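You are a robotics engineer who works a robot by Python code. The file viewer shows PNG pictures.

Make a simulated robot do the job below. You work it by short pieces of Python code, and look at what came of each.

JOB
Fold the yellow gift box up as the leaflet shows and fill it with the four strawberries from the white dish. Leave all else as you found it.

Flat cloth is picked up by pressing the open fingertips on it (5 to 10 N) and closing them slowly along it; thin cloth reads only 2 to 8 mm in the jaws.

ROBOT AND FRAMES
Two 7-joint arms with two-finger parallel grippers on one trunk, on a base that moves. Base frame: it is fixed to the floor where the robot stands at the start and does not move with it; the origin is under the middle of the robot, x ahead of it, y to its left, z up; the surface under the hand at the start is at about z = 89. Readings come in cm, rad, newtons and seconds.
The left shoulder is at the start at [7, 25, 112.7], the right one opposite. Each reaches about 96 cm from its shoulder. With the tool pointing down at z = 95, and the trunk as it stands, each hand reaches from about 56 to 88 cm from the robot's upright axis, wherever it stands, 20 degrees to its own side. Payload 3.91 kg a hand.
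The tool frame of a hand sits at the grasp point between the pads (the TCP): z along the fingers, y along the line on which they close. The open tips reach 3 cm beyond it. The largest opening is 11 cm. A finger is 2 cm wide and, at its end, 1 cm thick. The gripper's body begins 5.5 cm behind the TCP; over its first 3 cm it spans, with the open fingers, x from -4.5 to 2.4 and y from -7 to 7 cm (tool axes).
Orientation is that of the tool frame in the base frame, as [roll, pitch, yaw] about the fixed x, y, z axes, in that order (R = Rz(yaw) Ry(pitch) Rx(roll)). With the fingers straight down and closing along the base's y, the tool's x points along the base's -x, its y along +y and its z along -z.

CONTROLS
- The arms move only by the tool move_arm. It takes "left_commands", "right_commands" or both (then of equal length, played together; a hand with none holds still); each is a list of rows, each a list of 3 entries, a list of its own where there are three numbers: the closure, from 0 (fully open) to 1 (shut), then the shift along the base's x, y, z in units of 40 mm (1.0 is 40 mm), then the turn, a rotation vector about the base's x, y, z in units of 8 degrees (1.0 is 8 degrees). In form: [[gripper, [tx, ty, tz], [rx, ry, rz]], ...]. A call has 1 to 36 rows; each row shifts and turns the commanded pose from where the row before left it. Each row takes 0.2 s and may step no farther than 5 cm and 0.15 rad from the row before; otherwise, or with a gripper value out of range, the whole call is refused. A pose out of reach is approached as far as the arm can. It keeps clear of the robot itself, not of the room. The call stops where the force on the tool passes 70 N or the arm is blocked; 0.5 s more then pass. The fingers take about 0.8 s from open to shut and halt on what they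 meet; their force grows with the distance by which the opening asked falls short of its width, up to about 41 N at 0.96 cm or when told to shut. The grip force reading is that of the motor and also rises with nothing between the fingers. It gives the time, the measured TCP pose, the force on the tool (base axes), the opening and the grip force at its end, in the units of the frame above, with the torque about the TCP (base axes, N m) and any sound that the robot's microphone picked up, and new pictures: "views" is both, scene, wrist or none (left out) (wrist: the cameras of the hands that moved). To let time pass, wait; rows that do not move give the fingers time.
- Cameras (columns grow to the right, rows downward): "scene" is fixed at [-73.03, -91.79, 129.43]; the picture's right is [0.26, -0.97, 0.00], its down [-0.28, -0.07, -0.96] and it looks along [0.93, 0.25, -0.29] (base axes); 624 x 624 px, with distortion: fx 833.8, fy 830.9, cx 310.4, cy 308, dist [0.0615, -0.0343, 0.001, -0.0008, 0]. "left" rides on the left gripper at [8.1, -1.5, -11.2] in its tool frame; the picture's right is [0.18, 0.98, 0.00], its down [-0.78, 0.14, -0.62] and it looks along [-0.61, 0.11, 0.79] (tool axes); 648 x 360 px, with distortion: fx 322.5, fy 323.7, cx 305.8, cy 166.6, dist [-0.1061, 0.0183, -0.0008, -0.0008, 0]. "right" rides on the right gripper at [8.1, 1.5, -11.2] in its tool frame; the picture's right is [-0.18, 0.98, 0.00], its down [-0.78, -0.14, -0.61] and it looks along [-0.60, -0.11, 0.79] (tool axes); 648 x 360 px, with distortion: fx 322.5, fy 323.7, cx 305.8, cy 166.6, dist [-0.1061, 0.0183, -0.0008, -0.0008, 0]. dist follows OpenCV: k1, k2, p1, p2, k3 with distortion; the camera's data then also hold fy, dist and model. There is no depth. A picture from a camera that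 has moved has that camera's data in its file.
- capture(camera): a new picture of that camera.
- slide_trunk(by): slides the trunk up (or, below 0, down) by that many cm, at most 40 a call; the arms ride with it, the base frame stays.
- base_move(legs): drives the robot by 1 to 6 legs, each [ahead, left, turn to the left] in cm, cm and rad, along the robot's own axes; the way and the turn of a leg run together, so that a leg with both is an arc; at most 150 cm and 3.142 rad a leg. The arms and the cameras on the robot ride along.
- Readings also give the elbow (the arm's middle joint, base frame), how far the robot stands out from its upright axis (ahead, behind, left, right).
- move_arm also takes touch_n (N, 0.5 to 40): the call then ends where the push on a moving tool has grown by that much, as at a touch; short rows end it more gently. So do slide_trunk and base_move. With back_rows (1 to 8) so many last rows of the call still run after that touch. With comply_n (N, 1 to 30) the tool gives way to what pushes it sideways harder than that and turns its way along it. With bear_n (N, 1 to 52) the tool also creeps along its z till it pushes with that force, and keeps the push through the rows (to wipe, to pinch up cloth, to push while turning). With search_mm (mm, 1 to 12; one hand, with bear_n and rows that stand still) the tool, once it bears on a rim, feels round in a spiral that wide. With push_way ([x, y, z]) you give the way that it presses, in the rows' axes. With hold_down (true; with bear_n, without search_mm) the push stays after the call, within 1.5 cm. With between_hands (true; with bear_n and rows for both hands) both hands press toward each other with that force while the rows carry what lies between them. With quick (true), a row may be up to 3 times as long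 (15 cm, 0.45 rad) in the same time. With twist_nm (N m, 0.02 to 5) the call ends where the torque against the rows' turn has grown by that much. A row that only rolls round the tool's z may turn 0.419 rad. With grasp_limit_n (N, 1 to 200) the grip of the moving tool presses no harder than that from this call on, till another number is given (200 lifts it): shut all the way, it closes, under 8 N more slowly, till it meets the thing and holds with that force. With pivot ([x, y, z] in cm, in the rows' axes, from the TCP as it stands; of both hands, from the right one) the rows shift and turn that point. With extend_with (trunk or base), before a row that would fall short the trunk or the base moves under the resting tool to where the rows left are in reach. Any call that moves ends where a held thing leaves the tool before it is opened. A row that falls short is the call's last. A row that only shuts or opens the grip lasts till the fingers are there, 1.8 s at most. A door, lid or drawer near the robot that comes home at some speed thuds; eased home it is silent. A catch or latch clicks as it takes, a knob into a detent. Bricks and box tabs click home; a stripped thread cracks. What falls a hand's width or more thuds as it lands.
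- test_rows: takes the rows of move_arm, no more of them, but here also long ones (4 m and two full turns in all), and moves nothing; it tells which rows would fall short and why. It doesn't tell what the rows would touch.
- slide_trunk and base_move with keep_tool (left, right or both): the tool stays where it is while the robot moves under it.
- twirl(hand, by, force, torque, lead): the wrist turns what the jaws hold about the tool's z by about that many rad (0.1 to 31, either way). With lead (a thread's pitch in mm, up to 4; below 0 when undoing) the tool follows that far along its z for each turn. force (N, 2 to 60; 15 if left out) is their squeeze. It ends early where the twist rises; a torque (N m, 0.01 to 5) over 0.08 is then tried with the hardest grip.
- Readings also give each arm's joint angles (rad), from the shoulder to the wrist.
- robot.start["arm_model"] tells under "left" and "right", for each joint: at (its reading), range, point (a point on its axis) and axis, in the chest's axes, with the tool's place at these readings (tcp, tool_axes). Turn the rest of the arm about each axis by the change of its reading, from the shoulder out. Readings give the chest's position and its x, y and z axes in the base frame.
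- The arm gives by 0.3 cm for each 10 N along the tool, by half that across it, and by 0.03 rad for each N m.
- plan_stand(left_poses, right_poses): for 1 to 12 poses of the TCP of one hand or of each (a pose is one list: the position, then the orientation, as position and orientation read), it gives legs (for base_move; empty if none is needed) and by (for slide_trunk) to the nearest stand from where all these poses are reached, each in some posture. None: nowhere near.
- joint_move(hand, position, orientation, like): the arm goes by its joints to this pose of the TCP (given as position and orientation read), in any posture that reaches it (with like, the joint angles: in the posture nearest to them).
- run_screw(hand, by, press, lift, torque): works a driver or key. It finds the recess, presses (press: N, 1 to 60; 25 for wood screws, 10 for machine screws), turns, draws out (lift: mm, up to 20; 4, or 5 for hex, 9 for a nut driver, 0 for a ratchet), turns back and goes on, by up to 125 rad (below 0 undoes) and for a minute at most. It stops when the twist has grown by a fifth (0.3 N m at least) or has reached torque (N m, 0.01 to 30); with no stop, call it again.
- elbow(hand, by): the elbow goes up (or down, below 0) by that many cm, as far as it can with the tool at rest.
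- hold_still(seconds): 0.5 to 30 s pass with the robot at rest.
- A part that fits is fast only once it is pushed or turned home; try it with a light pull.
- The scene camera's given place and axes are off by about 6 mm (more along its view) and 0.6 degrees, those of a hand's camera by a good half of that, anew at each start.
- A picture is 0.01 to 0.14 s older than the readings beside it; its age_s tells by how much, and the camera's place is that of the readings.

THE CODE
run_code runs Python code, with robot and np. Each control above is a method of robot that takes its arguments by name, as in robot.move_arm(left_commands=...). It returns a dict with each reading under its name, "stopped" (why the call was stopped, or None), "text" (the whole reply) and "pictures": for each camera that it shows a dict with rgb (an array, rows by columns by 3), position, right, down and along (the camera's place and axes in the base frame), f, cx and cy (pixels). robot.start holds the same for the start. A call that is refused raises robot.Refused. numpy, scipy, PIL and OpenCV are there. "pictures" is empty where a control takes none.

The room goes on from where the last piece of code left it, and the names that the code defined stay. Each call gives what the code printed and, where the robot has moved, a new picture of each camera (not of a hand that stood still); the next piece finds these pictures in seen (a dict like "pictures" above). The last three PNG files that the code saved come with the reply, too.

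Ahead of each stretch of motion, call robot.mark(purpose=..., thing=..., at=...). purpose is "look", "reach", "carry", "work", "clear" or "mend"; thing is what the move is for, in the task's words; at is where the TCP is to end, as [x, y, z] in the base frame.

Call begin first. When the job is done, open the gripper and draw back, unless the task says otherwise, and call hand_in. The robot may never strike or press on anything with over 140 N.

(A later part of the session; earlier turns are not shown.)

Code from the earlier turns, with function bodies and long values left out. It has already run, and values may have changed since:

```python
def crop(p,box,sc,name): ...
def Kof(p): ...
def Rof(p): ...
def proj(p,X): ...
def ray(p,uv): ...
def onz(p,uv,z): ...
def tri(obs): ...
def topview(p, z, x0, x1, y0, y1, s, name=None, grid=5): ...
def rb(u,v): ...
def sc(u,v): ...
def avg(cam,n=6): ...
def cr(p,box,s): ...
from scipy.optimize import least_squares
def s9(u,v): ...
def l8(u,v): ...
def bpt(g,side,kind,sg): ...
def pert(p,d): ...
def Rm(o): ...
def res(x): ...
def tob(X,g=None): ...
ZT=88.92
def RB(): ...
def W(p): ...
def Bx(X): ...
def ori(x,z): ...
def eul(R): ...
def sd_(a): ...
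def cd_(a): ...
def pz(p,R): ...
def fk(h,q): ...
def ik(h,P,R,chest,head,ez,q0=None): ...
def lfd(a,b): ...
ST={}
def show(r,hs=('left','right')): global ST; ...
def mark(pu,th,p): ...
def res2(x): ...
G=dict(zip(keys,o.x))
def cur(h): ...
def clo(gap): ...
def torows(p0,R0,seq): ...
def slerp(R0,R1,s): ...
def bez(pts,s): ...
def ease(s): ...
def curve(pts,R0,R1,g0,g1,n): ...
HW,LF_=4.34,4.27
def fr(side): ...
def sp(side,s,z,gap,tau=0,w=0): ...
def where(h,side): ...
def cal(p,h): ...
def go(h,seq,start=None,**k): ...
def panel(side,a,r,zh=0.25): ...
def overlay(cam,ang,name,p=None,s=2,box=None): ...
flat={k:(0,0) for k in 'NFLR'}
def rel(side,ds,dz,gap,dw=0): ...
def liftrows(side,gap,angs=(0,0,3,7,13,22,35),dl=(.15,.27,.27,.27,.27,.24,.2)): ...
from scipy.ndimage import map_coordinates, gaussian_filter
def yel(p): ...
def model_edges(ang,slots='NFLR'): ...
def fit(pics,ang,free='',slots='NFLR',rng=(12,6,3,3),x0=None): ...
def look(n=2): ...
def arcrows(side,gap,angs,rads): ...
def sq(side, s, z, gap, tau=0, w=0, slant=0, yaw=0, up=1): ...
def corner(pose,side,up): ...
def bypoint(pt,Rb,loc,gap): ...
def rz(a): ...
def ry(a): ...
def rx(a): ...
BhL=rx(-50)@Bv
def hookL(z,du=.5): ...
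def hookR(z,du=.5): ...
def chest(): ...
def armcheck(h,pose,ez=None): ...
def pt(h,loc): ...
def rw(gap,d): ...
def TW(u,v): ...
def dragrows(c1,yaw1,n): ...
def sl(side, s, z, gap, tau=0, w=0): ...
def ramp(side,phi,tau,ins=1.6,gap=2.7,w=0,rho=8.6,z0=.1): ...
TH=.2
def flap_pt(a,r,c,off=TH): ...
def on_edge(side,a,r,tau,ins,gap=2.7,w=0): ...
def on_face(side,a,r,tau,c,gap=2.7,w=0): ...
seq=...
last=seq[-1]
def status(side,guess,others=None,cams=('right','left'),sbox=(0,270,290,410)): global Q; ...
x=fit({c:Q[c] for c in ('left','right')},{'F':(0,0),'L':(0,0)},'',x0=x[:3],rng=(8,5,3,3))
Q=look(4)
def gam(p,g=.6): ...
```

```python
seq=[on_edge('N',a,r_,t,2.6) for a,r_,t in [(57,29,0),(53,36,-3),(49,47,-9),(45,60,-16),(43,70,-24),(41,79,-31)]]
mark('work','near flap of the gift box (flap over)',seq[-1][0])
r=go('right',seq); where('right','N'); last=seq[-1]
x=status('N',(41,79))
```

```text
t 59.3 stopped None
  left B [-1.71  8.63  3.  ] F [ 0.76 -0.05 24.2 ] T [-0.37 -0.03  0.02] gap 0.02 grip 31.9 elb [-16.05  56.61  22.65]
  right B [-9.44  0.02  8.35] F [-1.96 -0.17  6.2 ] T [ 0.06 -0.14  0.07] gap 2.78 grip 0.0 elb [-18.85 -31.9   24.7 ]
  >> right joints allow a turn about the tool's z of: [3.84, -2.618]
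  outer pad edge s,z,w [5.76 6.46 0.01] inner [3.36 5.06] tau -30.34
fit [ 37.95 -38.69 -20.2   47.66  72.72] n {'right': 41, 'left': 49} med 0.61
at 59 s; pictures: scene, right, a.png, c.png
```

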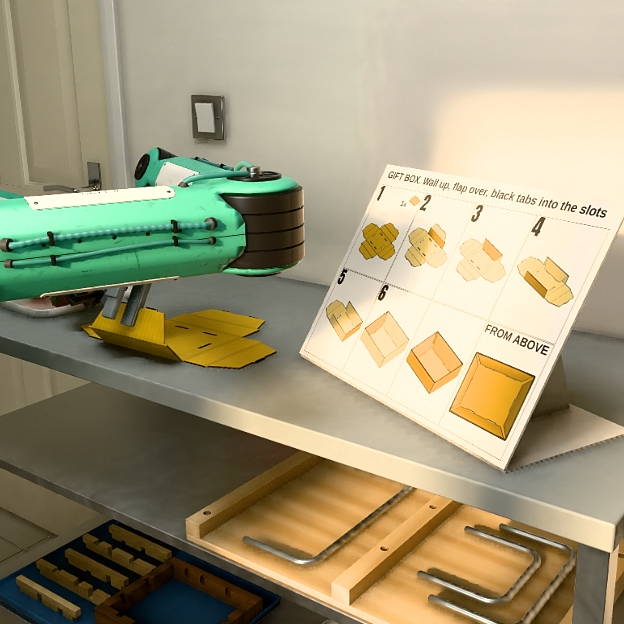

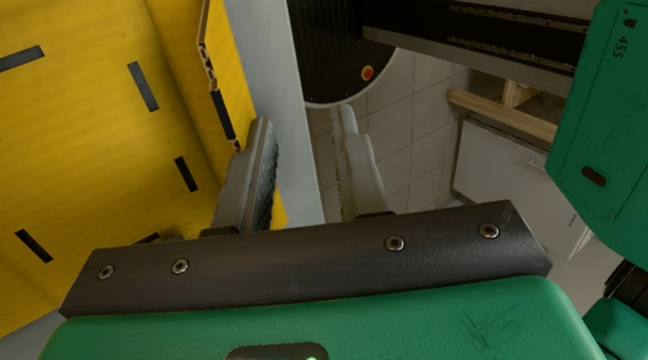

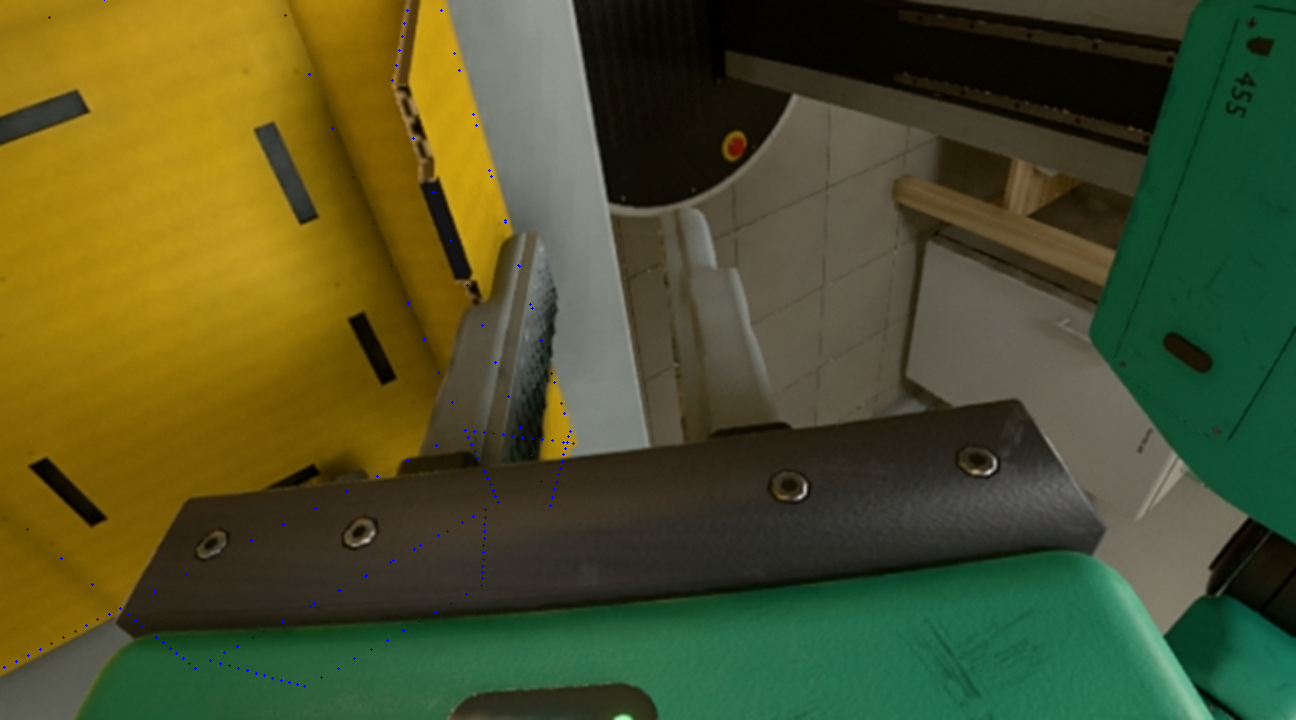

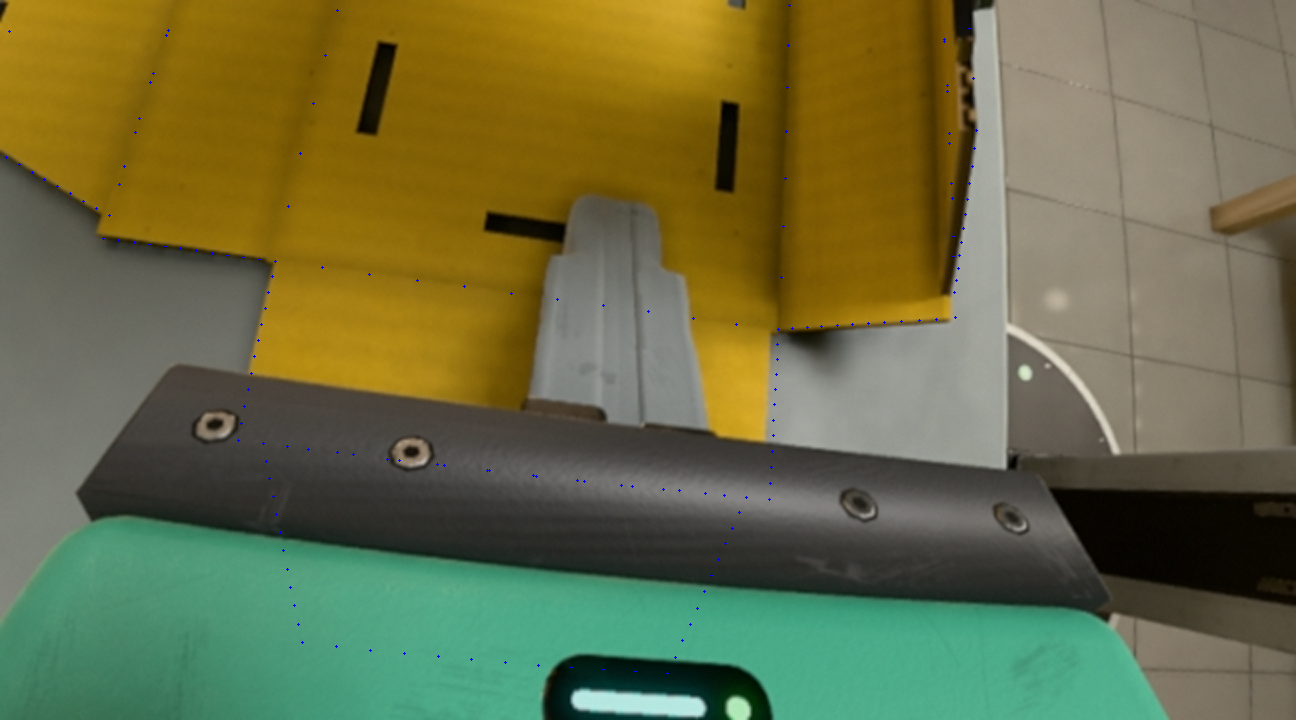

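```python
seq=[on_edge('N',39,88,-38,2.6)]+[sl('N',rho*cd_(ph),.28+rho*sd_(ph),3.2,t) for rho,ph,t in [(5.1,63,-31),(5.7,72,-23),(6.2,83,-15),(6.45,96,-7),(6.45,108,0),(6.2,117,0),(5.9,123,0)]]
mark('work','near long wall of the gift box (wall up, flap over)',seq[-1][0])
r=go('right',seq,start=last); where('right','N'); last=seq[-1]
x=status('N',(92,80))
```

```text
t 61.5 stopped None
  left B [-1.76  8.66  3.  ] F [-0.22 -0.29 23.5 ] T [-0.38  0.01  0.03] gap 0.02 grip 31.6 elb [-16.45  56.46  22.48]
  right B [-5.67 -0.12  8.09] F [0.16 1.33 4.1 ] T [ 0.01 -0.1  -0.01] gap 3.15 grip 0.0 elb [-20.65 -34.06  28.19]
  >> right joints allow a turn about the tool's z of: [3.316, -2.618]
  outer pad edge s,z,w [ 0.84  5.08 -0.13] inner [-2.31  5.1 ] tau 0.21
fit [ 37.93 -38.89 -19.11  86.28  74.05] n {'right': 68, 'left': 37} med 0.73
at 62 s; pictures: scene, right, a.png, c.png
```

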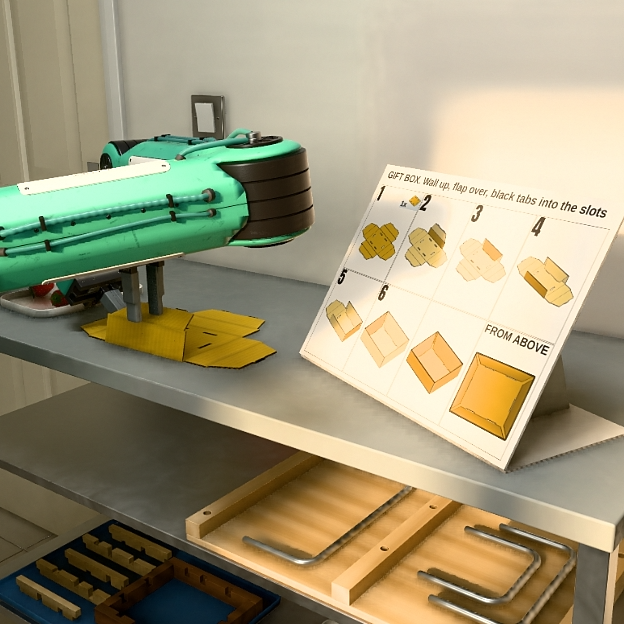

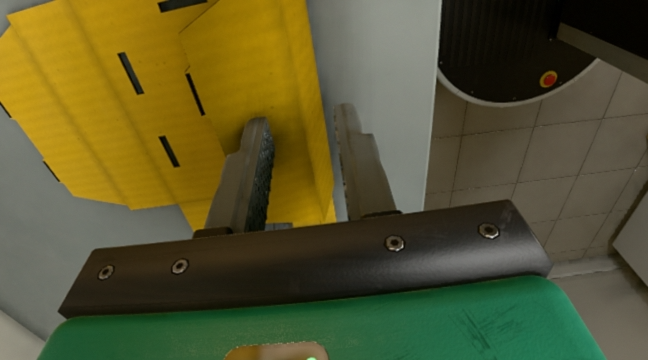

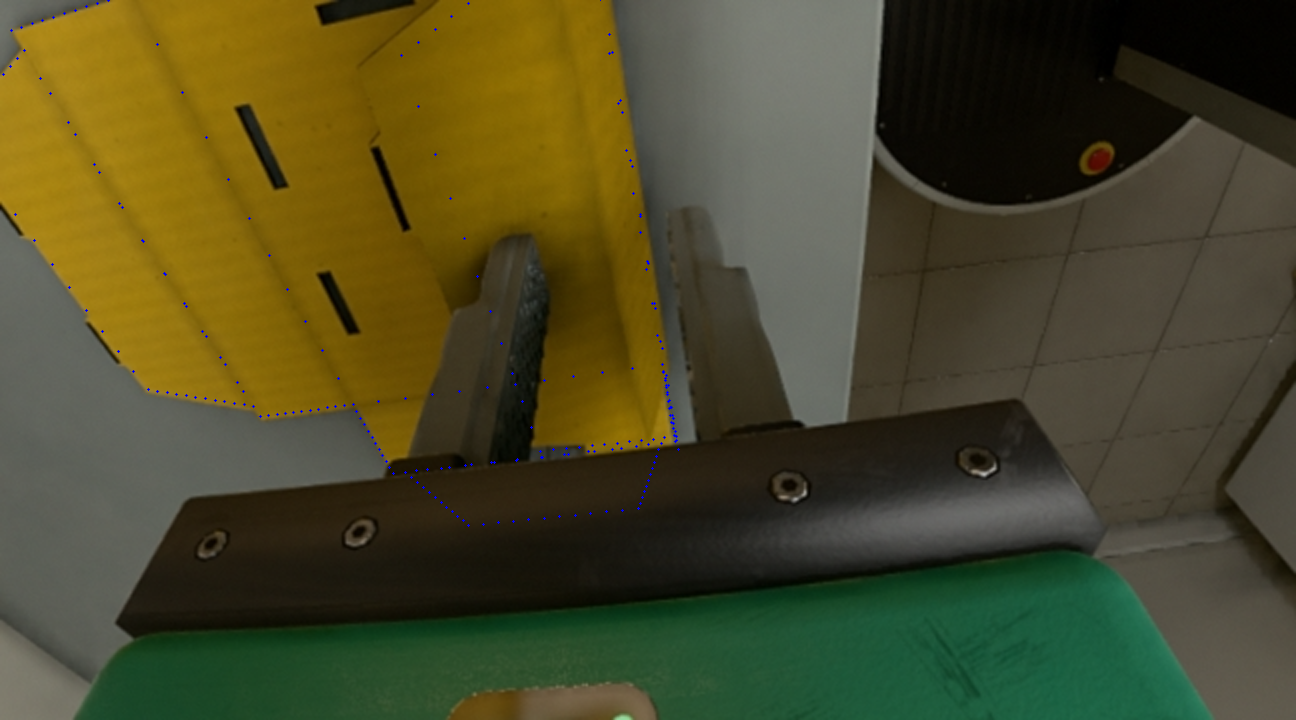

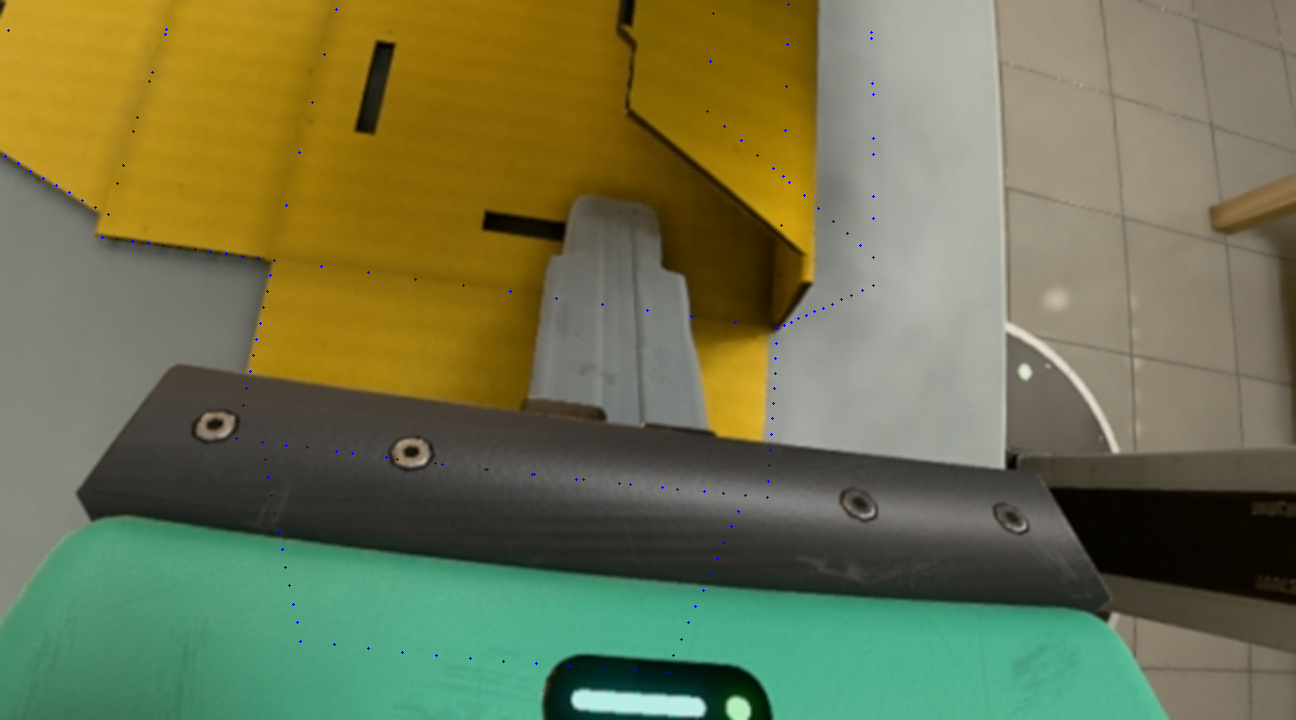

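```python
def angles(side,pts,guess):
    # pts: (cam, 'w'|'f', sign, (u,v) in 2x picture)
    def f(x):
        w,fl=panel(side,x[0],x[1],.28); o_=[]
        for c,k,sg,uv in pts:
            P=(w if k=='w' else fl)[2 if sg>0 else 3]; o_.append(proj(cal(Q[c],c),W(P))[0]-(np.array(uv)/2-.25))
        return np.concatenate(o_)
    o=least_squares(f,guess); print(o.x,o.fun); return o.x
angles('N',[('left','w',1,(807,283)),('left','f',1,(629,111)),('right','f',-1,(358,66))],(95,75))
seq=[sp('N',so,z,so-si) for si,so,z in [(-2.0,.8,4.75),(-1.6,.7,4.35),(-1.35,.6,3.9),(-1.3,.55,3.4),(-1.3,.55,2.9),(-1.3,.55,2.4)]]
mark('work','near flap of the gift box (flap down)',seq[-1][0])
r=go('right',seq); where('right','N'); last=seq[-1]
Q=look(2); an={**flat,'N':(90,155)}
overlay('right',an,'a.png',Q['right']); overlay('left',an,'c.png',Q['left'],4,(260,0,500,200))
```

```text
[102.33  63.44] [ 4.39 -2.84 -0.01  0.38 -5.61 -1.72]
t 63.3 stopped None
  left B [-1.77  8.62  3.  ] F [-0.05 -0.44 23.2 ] T [-0.41  0.01  0.03] gap 0.02 grip 31.8 elb [-16.07  56.34  22.43]
  right B [-5.85 -0.01  5.82] F [-0.01 -0.85  6.  ] T [ 0.04 -0.08 -0.03] gap 1.68 grip 3.9 elb [-20.19 -34.08  27.32]
  >> right joints allow a turn about the tool's z of: [3.316, -2.618]
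  outer pad edge s,z,w [ 0.29  2.82 -0.01] inner [-1.39  2.82] tau 0.21
at 63 s; pictures: scene, right, a.png, c.png
```

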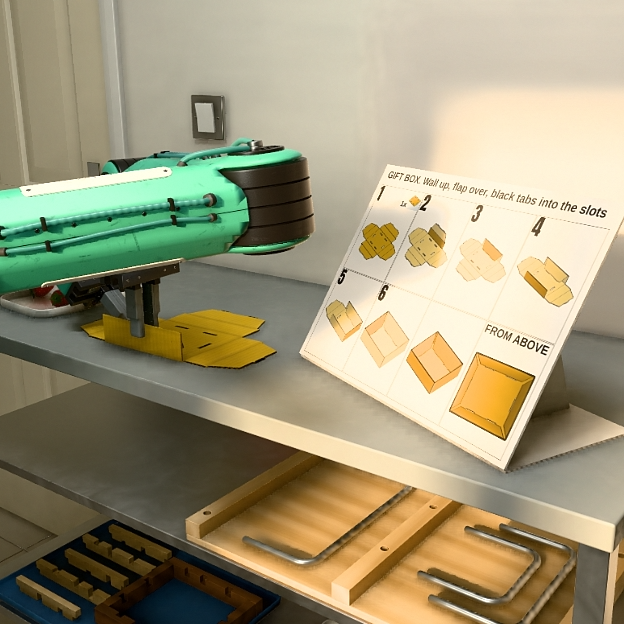

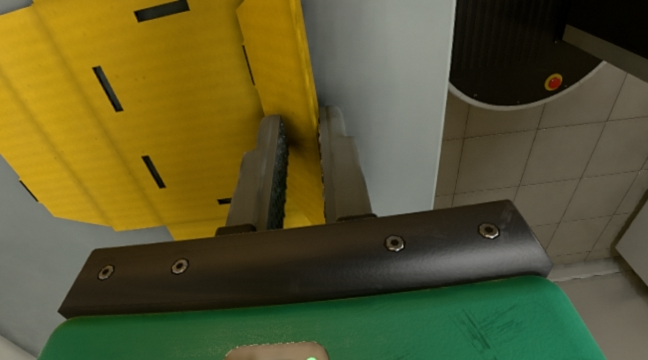

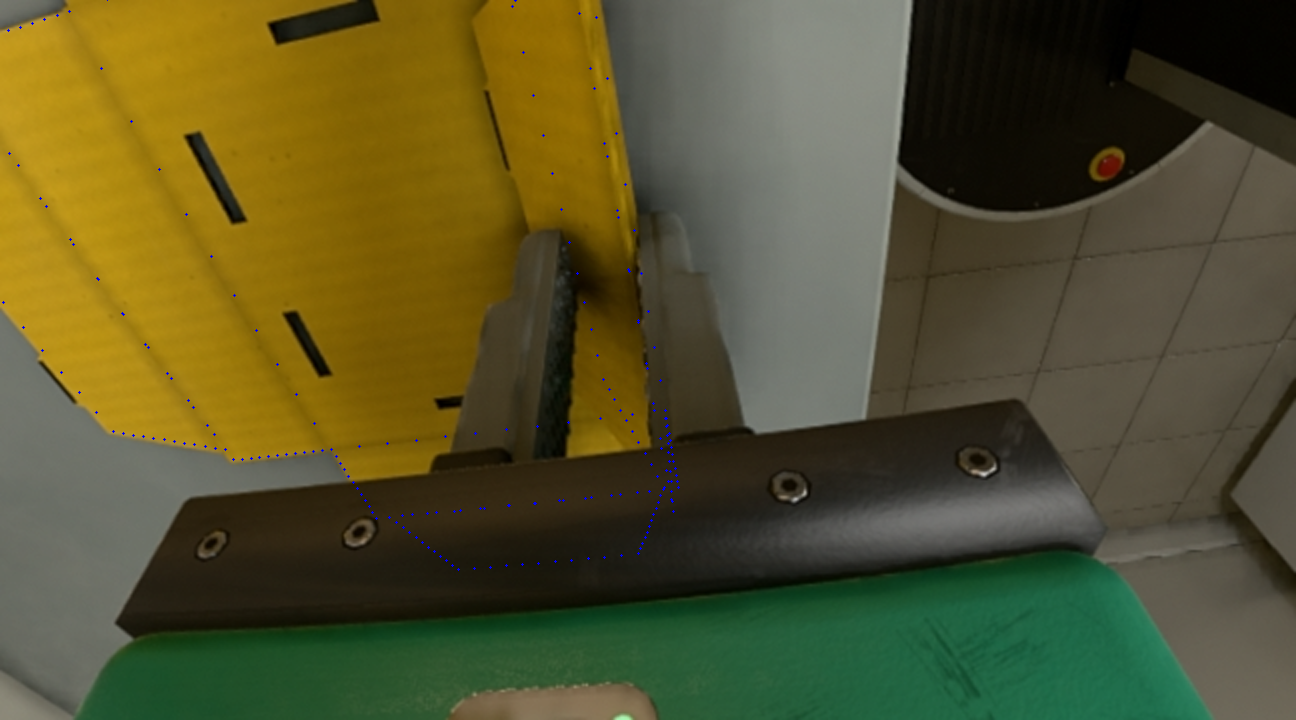

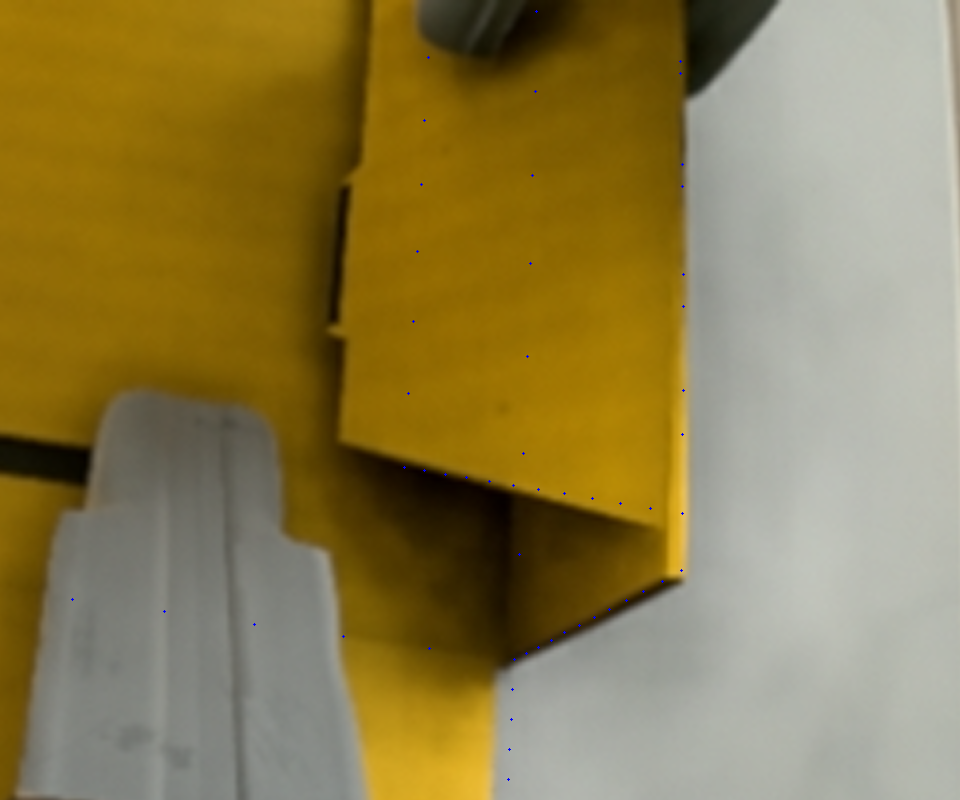

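```python
mark('work','tabs of the near flap into their slots',sp('N',.3,1.7,1.45)[0])
r=robot.move_arm(right_commands=[rel('N',.08,-.4,1.85),rel('N',.08,-.4,1.85),rel('N',.08,-.3,1.85),rel('N',0,0,1.45),rel('N',0,0,1.45)]); show(r); where('right','N')
Q=look(2); an={**flat,'N':(90,159)}
overlay('right',an,'a.png',Q['right']); overlay('left',an,'c.png',Q['left'],4,(260,0,500,200))
```

```text
t 64.7 stopped None
  left B [-1.78  8.63  3.  ] F [-0.65 -0.55 22.2 ] T [-0.39 -0.02  0.  ] gap 0.02 grip 31.2 elb [-16.07  56.34  22.43]
  right B [-6.06 -0.02  4.46] F [ 0.11 -0.6   3.8 ] T [-0.06 -0.15 -0.07] gap 1.63 grip 6.4 elb [-20.48 -33.98  26.62]
  >> right joints allow a turn about the tool's z of: [3.316, -2.618]
  >> heard: click, click
  outer pad edge s,z,w [ 0.47  1.46 -0.02] inner [-1.16  1.46] tau 0.15
at 65 s; pictures: scene, right, a.png, c.png
```

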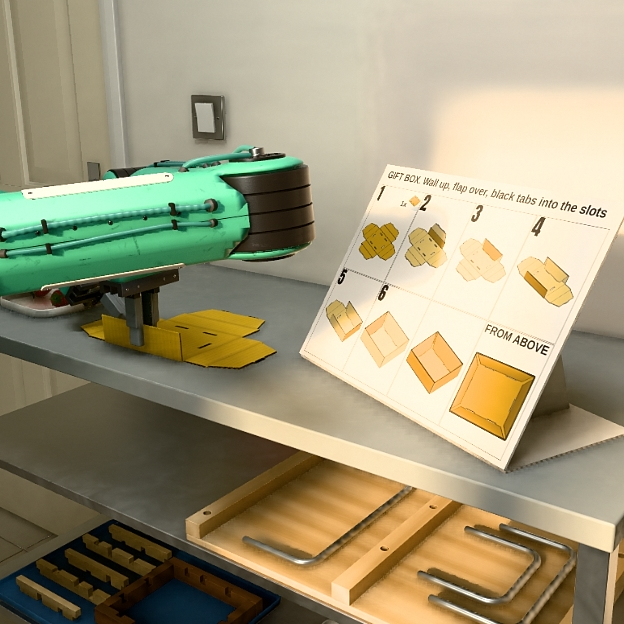

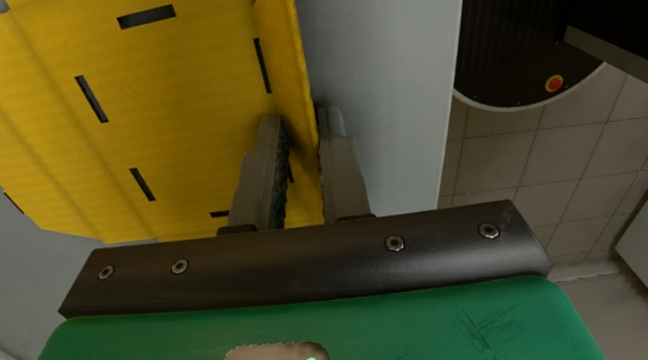

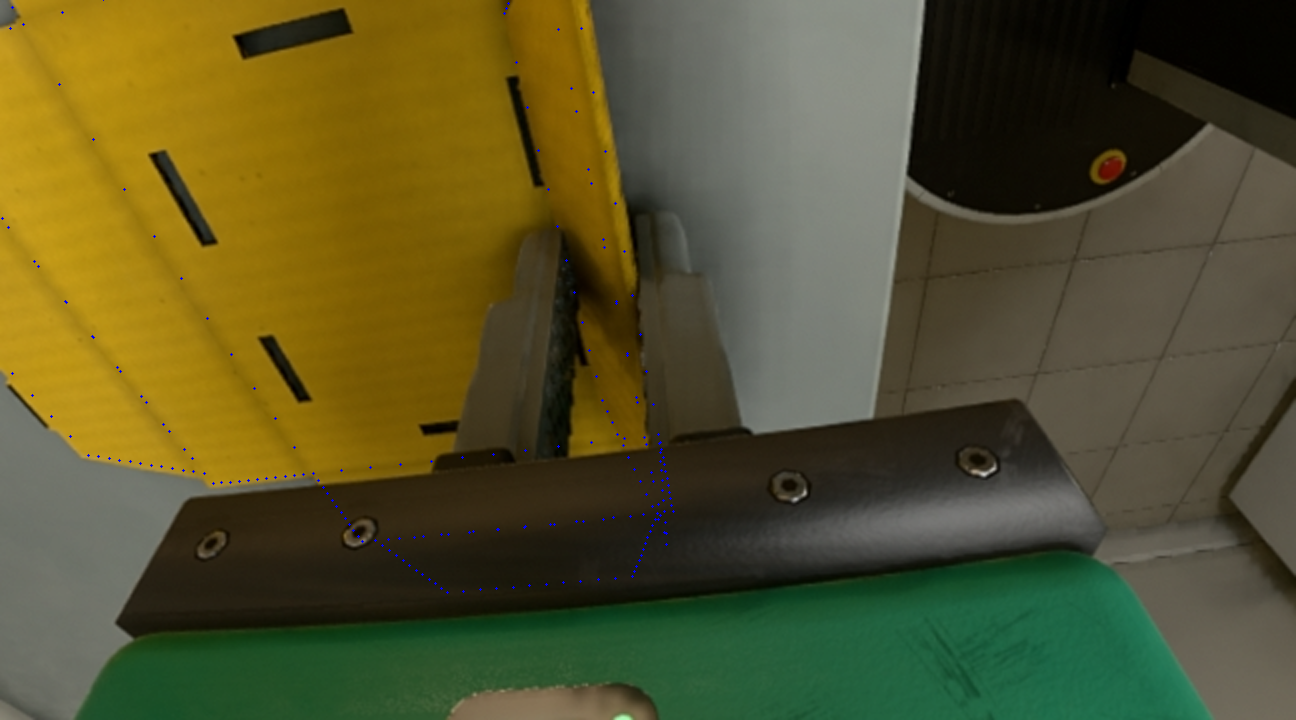

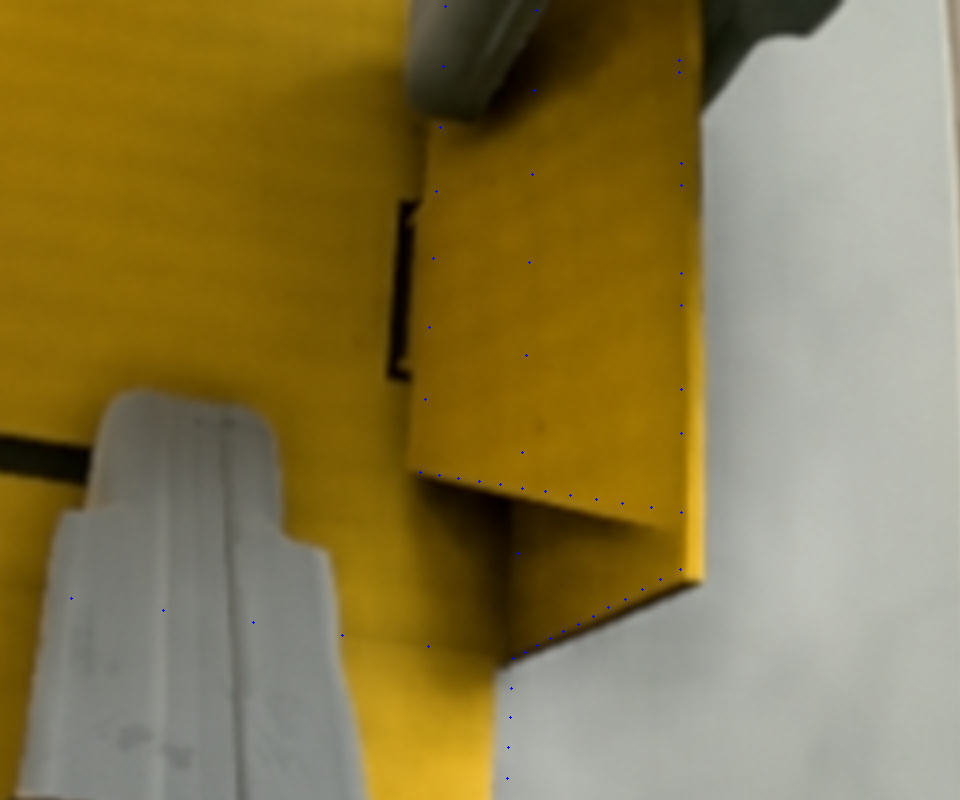

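```python
pr,Rr=cur('right')
seq=[(pr,Rr,3.2),(pr+[0,0,.8],Rr,3.2),(pr+[0,0,2.6],Rr,3.2),(pr+[.3,-.3,4.6],Rr,3.2),(pr+[2.5,-.8,5.6],Rr,3.2),(pr+[5.5,-1,5.6],Rr,3.2),(pr+[8,-1,5.2],Rr,3.2)]
mark('clear','near long wall of the gift box',seq[-1][0])
r=go('right',seq)
Q=look(2); an={**flat,'N':(90,159)}
overlay('left',an,'c.png',Q['left'],4,(260,0,500,200))
x=fit({c:Q[c] for c in ('left','right')},{k:(0,0) for k in 'FLR'},'',slots='FLR',rng=(8,5,3,3))
```

```text
t 67.2 stopped None
  left B [-1.73  8.63  3.  ] F [ 0.54 -0.02 22.6 ] T [-0.41  0.04  0.05] gap 0.02 grip 31.4 elb [-16.07  56.34  22.43]
  right B [ 2.1  -0.99  9.22] F [-0.03  0.09 -0.4 ] T [ 0.    0.   -0.01] gap 3.22 grip 0.0 elb [-19.22 -31.73  28.62]
  >> right joints allow a turn about the tool's z of: [3.491, -2.443]
fit [ 37.99 -38.89 -19.35] n {'left': 39, 'right': 62} med 0.83
at 67 s; pictures: scene, right, c.png
```

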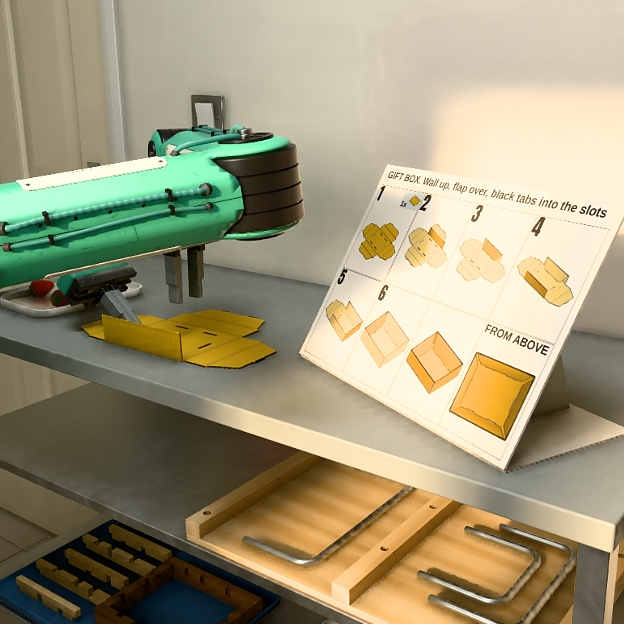

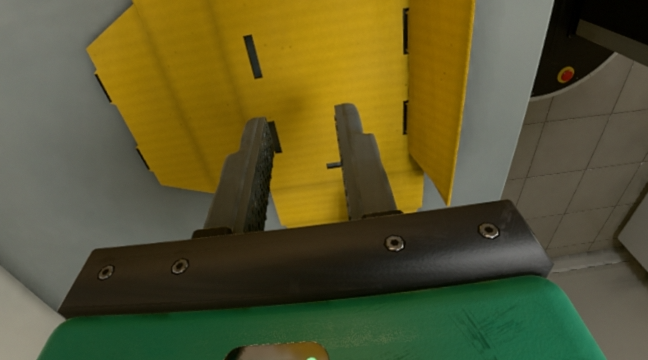

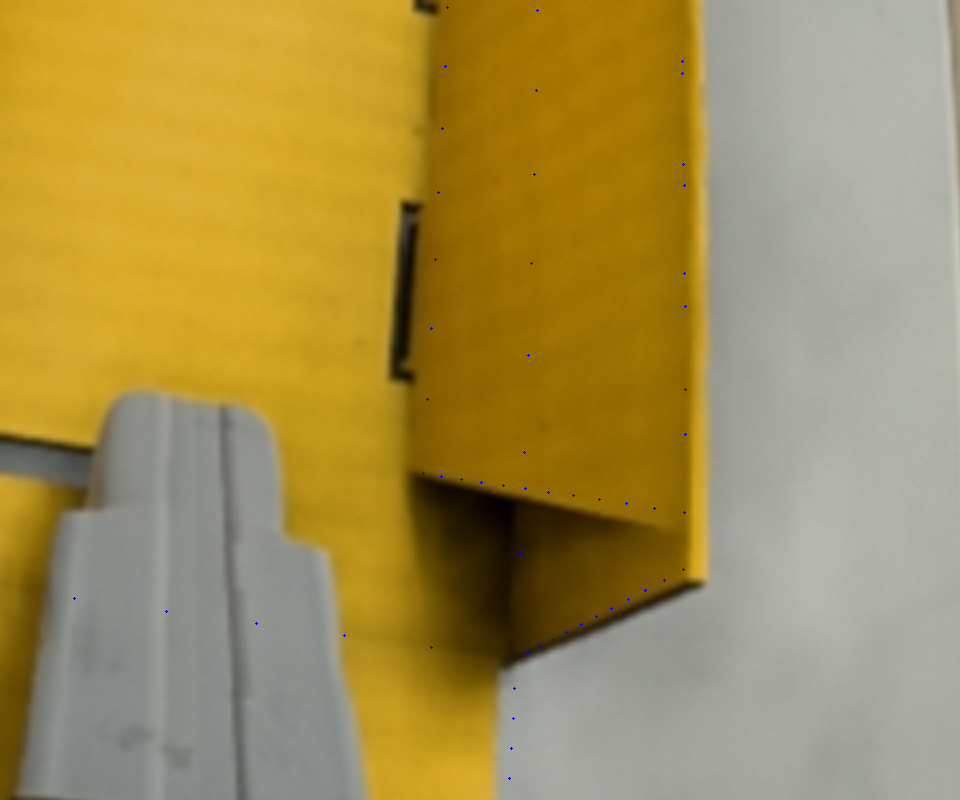

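```python
G['x'],G['y'],G['yaw']=37.98,-38.87,-19.45
pl,Rl=cur('left'); Bg=ry(-3)@BhL; print(Bg[:,2])
LC=[-1,0,3]
seq=[bypoint([-1.85,7.6,1.2],BhL,LC,1),bypoint([-2.1,9.2,2.6],BhL,LC,2.2),bypoint([-3.8,9.9,3.4],Bg,LC,3.4),bypoint([-5.7,9.9,3.6],Bg,LC,3.4),bypoint([-5.9,8.6,3.1],Bg,LC,3.4),bypoint([-5.9,6.8,2.2],Bg,LC,3.4),bypoint([-5.9,5.5,1.6],Bg,LC,3.4)]
mark('reach','near wall of the gift box',seq[-1][0])
r=go('left',seq); print(pt('left',LC))
```

```text
[ 0.03 -0.77 -0.64]
t 68.9 stopped None
  left B [-5.91  7.44  3.34] F [ 0.88 -1.28  0.3 ] T [-0.01 -0.03  0.05] gap 3.39 grip 0.1 elb [-16.07  56.42  25.91]
  right B [ 1.99 -1.01  9.2 ] F [-0.68 -0.77  0.2 ] T [0.01 0.01 0.  ] gap 3.22 grip 0.1 elb [-19.34 -31.74  28.57]
  >> left joints allow a turn about the tool's z of: [2.618, -5.411]
[-5.79  5.84  0.61]
at 69 s; pictures: scene, left
```

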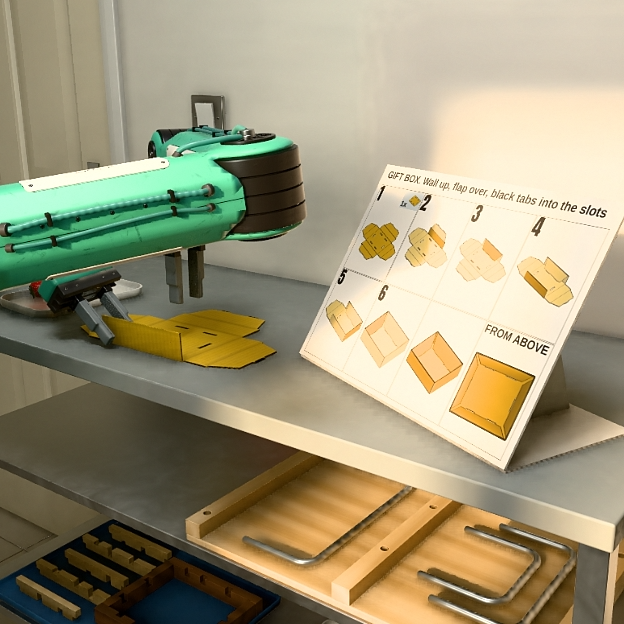

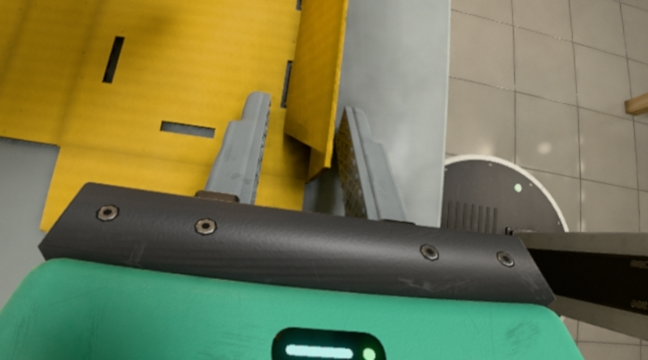

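```python
a=bypoint([-5.9,5.4,1.6],Bg,LC,2.6)
r=go('left',[a,(a[0],a[1],0),(a[0],a[1],0)],grasp_limit_n=12); print(pt('left',LC))
pl,Rl=cur('left'); pr,Rr=cur('right')
def moved(pose,piv,Qm,d):
    p,R,g=pose; piv=np.array(piv,float); return (piv+Qm@(p-piv)+np.array(d,float),RB()@Qm@RB().T@R,g)
n=7; hold0=(pl,Rl,0)
sL=[moved(hold0,[-6.55,0,.05],ry(-6*ease(s)),[-3.7*ease(s),0,.12*min(1,3*s)]) for s in np.arange(1,n+1)/n]
b=sl('F',8.61-3.7+1.0,2.6,2.2,13)
sR=curve([pr,pr+[6,0,0],b[0]+[0,0,2],b[0]],Rr,b[1],3.2,2.2,n)
t=robot.test_rows(left_commands=torows(pl,Rl,sL),right_commands=torows(pr,Rr,sR))['text']; print(t); armcheck('right',b)
if 'every row' in t and 1.0<ST['left_finger_gap']<2:
    mark('work','gift box (tip it to raise the far flap)',sL[-1][0])
    r=robot.move_arm(left_commands=torows(pl,Rl,sL),right_commands=torows(pr,Rr,sR)); show(r); lastL=sL[-1]
```

```text
t 70.9 stopped None
  left B [-5.97  6.98  4.17] F [-0.28 -0.1   2.6 ] T [ 0.01 -0.11  0.06] gap 1.3 grip 9.2 elb [-16.53  56.31  25.9 ]
  right B [ 1.96 -0.99  9.18] F [0.62 0.96 0.8 ] T [-0.01  0.01  0.  ] gap 3.22 grip 0.1 elb [-19.34 -31.74  28.57]
  >> left joints allow a turn about the tool's z of: [2.618, -5.411]
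[-5.81  5.32  1.48]
every row is in reach
right [ 1.71  0.12 -2.01  0.71  2.09 -1.61 -1.09] err 0.0 elbow [-33.78 -13.96  28.47] wrist [-0.98  2.53 23.46] leaflet: forearm 21.8 hand 23.1 cam 17.7
t 72.9 stopped None
  left B [-10.31   6.89   4.42] F [-0.44  0.06  0.1 ] T [0.02 0.04 0.03] gap 1.24 grip 8.0 elb [-16.2   56.02  29.8 ]
  right B [15.17 -0.01  4.97] F [ 0.35 -0.09 -0.5 ] T [ 0.02 -0.03 -0.01] gap 2.11 grip 0.1 elb [-14.24 -17.28  25.17]
  >> left joints allow a turn about the tool's z of: [4.189, -3.142]
  >> right joints allow a turn about the tool's z of: [4.014, -1.92]
at 73 s; pictures: scene, right, left
```

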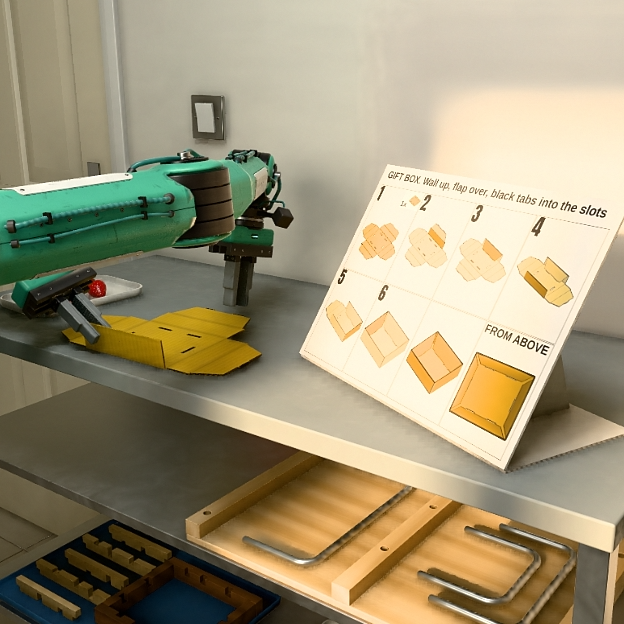

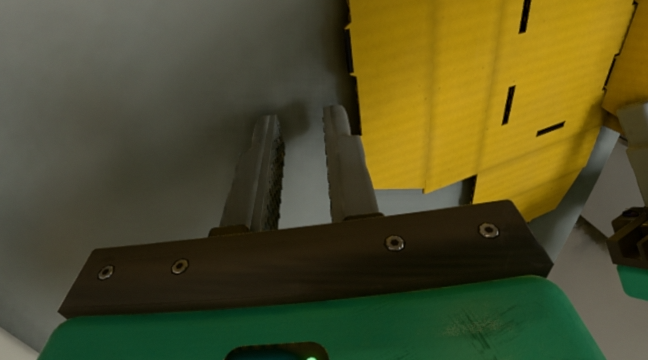

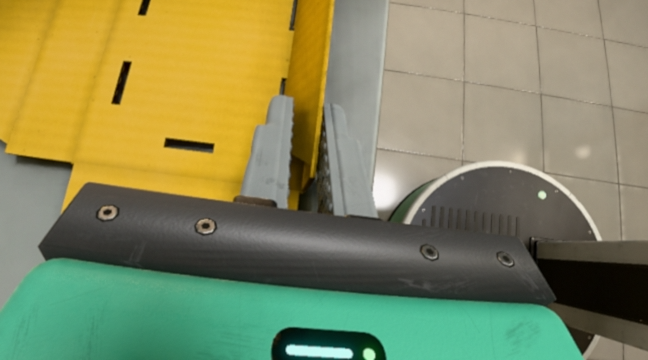

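```python
def fit6(pics,ang,x0,free='',slots='NFLR',rng=(14,8,5,3,3),fix=()):
    x=np.r_[x0,[v for s in free for v in ang[s]]].astype(float)
    def mod(x):
        an=dict(ang)
        for i,s in enumerate(free): an[s]=(x[6+2*i],x[7+2*i])
        R=rz(x[2])@ry(x[4])@rx(x[5])
        return [q@R.T+[x[0],x[1],ZT+x[3]] for q in model_edges(an,slots)]
    C={c:cal(p,c) for c,p in pics.items()}; Y={c:yel(p) for c,p in pics.items()}; xi=x.copy(); wt=np.full(len(x),.02); wt[list(fix)]=100
    for rg in rng:
        P,T,I=mod(x); M={}
        for c,p in C.items():
            u=proj(p,P); t=proj(p,T)-u; t/=np.linalg.norm(t,axis=1)[:,None]; nn=np.c_[-t[:,1],t[:,0]]; nn*=np.sign(((proj(p,I)-u)*nn).sum(1))[:,None]
            rr=min(rg,4) if c=='scene' else rg
            ds=np.arange(-rr,rr+.01,.25); idx=[];tg=[]
            for i in range(len(u)):
                if not(3<u[i,0]<p['rgb'].shape[1]-4 and 3<u[i,1]<p['rgb'].shape[0]-4): continue
                f=lambda d: map_coordinates(Y[c],[u[i,1]+nn[i,1]*d,u[i,0]+nn[i,0]*d],order=1,mode='nearest')
                gr=f(ds+1)-f(ds-1); k=gr.argmax()
                if gr[k]>.15 and 0<k<len(ds)-1: idx.append(i); tg.append(u[i]+nn[i]*(ds[k]+.6))
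            if idx: M[c]=(idx,np.array(tg),nn[idx])
        def f(x):
            P=mod(x)[0]; return np.concatenate([((proj(C[c],P[i])-tg)*nn).sum(1) for c,(i,tg,nn) in M.items()]+[(x-xi)*wt])
        o=least_squares(f,x,loss='soft_l1',f_scale=.7); x=o.x
    print('fit6',x,'n',{c:len(m[0]) for c,m in M.items()},'med',round(np.median(abs(o.fun)),2)); return x
def X6(x,p): return rz(x[2])@ry(x[4])@rx(x[5])@np.array(p,float)+[x[0],x[1],ZT+x[3]]
Q=look(2); c=W([-3.75,0,0])
x=fit6({k:Q[k] for k in ('left','right')},{k:(0,0) for k in 'FLR'},[c[0],c[1],G['yaw'],.8,-6,0],slots='FLR')
x=fit6(Q,{k:(0,0) for k in 'FLR'},x,slots='FLR',rng=(5,3,3))
for p in ([15,0,.28],[-6.39,-7.95,.28],[-6.39,7.95,.28],[0,-16.5,.28]): print(p,Bx(X6(x,p)))
where('right','F')
```

```text
fit6 [ 34.4  -37.79 -18.59   0.4   -3.45   1.17] n {'left': 31, 'right': 67} med 0.82
fit6 [ 34.38 -37.82 -18.32   0.43  -3.33   0.63] n {'left': 34, 'right': 66, 'scene': 132} med 0.75
[15, 0, 0.28] [11.21  0.09  1.58]
[-6.39, -7.95, 0.28] [-9.98 -8.28  0.25]
[-6.39, 7.95, 0.28] [-10.3    7.61   0.42]
[0, -16.5, 0.28] [ -3.42 -16.7    0.52]
  outer pad edge s,z,w [ 9.13  1.81 -0.02] inner [7.07 2.28] tau 12.93
at 73 s; pictures: none, as the robot has not moved
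```

```python
def rebase(x,poses=()):
    ws=[W(p[0]) for p in poses]; G['x'],G['y'],G['yaw']=x[:3]
    return [(Bx(w),p[1],p[2]) for w,p in zip(ws,poses)]
lastL,=rebase([34.38,-37.82,-18.4],[lastL])
pr,Rr=cur('right'); b=sl('F',9.0,1.15,2.2,11)
sL=[moved(lastL,[-6.55,0,.05],ry(-a_),[0,0,0]) for a_ in (1,2.2,3.2)]
sR=curve([pr,b[0]],Rr,b[1],2.2,2.2,3)
mark('reach','far long wall of the gift box',b[0])
r=robot.move_arm(left_commands=torows(*lastL[:2],sL),right_commands=torows(pr,Rr,sR)); show(r); lastL=sL[-1]; last=b
Q=look(2)
x=fit6(Q,{k:(0,0) for k in 'FLR'},x+[0,0,0,.3,-2.7,0],slots='FLR')
for p in ([15,0,.28],[-6.39,-7.95,.28],[-6.39,7.95,.28],[0,-16.5,.28]): print(p,Bx(X6(x,p)))
where('right','F')
```

```text
t 74.1 stopped None
  left B [-6.54  7.16  4.23] F [-0.44  0.7  -0.2 ] T [-0.    0.01  0.  ] gap 1.24 grip 8.2 elb [-11.63  56.57  28.31]
  right B [17.96  0.04  3.63] F [ 0.06  0.44 -0.5 ] T [0.05 0.03 0.02] gap 2.11 grip 0.1 elb [-10.9  -18.88  24.29]
  >> left joints allow a turn about the tool's z of: [4.189, -3.665]
  >> right joints allow a turn about the tool's z of: [4.014, -1.92]
fit6 [ 34.42 -37.89 -18.98   0.69  -6.27   0.65] n {'left': 19, 'right': 59, 'scene': 131} med 0.8
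[15, 0, 0.28] [14.94 -0.2   2.61]
[-6.39, -7.95, 0.28] [-6.39 -7.94  0.18]
[-6.39, 7.95, 0.28] [-6.25  7.96  0.36]
[0, -16.5, 0.28] [ -0.12 -16.55   0.78]
  outer pad edge s,z,w [12.    0.48  0.02] inner [9.93 0.9 ] tau 11.38
at 74 s; pictures: scene, right, left
```

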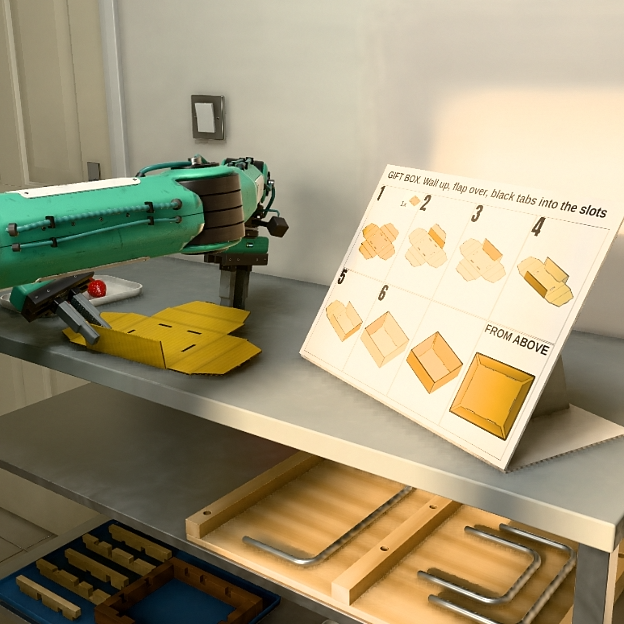

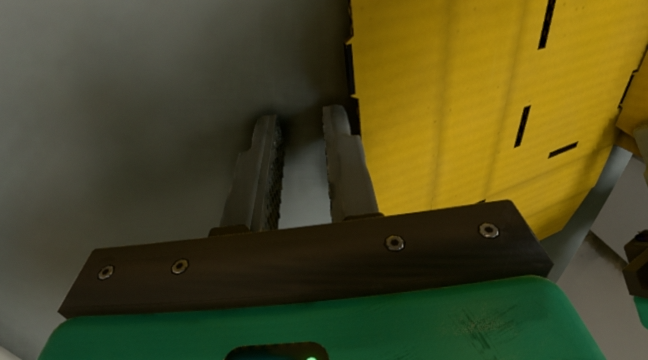

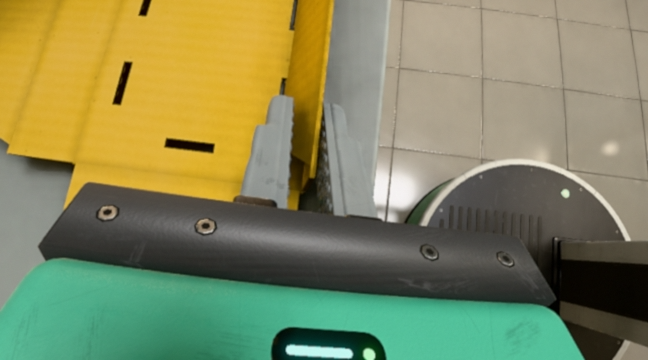

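```python
lastL,last=rebase([34.44,-37.89,-18.8],[lastL,last])
seq=[sl('F',9.0,1.2,2.2,11,1.6),sl('F',8.95,1.2,2.2,11,3.2)]
mark('reach','far long wall of the gift box',sl('F',8.5,1.2,2.2,11,3.2)[0])
r=go('right',seq,start=last); last=seq[-1]
r=robot.move_arm(right_commands=[rel('F',-.13,0,2.2)]*9,touch_n=3); show(r); w0=where('right','F')
print('back at edge height',w0[0]-3.11*cd_(11)+.24)
Q=look(2); crop(Q['right'],(280,0,500,220),5,'a.png')
x=fit6(Q,{k:(0,0) for k in 'FLR'},x,slots='FLR',rng=(6,3,3)); print(Bx(X6(x,[15,3,.28])))
```

```text
t 75.4 stopped None
  left B [-6.67  7.17  4.23] F [ 0.13 -0.06 -0.7 ] T [ 0.02  0.03 -0.01] gap 1.24 grip 8.1 elb [-12.11  56.54  28.31]
  right B [17.75  3.3   3.72] F [ 1.27 -0.31  0.6 ] T [0.01 0.01 0.  ] gap 2.11 grip 0.0 elb [-10.26 -16.78  24.32]
  >> right joints allow a turn about the tool's z of: [4.014, -1.92]
t 76.9 stopped stopped in row 5 (right hand): the force on the tool changed by as much as was asked; the commanded pose now lies on the row's line, as far along as the tool got
  left B [-6.83  7.11  4.4 ] F [-0.41 -0.67  0.1 ] T [ 0.06  0.08 -0.05] gap 1.27 grip 7.7 elb [-12.11  56.54  28.31]
  right B [17.48  3.19  3.79] F [0.82 0.38 0.4 ] T [-0.03 -0.01  0.  ] gap 2.13 grip 0.0 elb [-10.29 -16.57  24.61]
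  >> right joints allow a turn about the tool's z of: [4.014, -1.92]
  >> stopped in row 5 (right hand): the force on the tool changed by as much as was asked; the commanded pose now lies on the row's line, as far along as the tool got
  outer pad edge s,z,w [11.55  0.64  3.18] inner [9.46 1.06] tau 11.26
back at edge height 8.734223317984435
fit6 [ 34.26 -37.81 -18.78   0.66  -6.17   0.77] n {'left': 23, 'right': 60, 'scene': 132} med 0.86
[14.69  3.02  2.59]
at 77 s; pictures: scene, right, a.png
```

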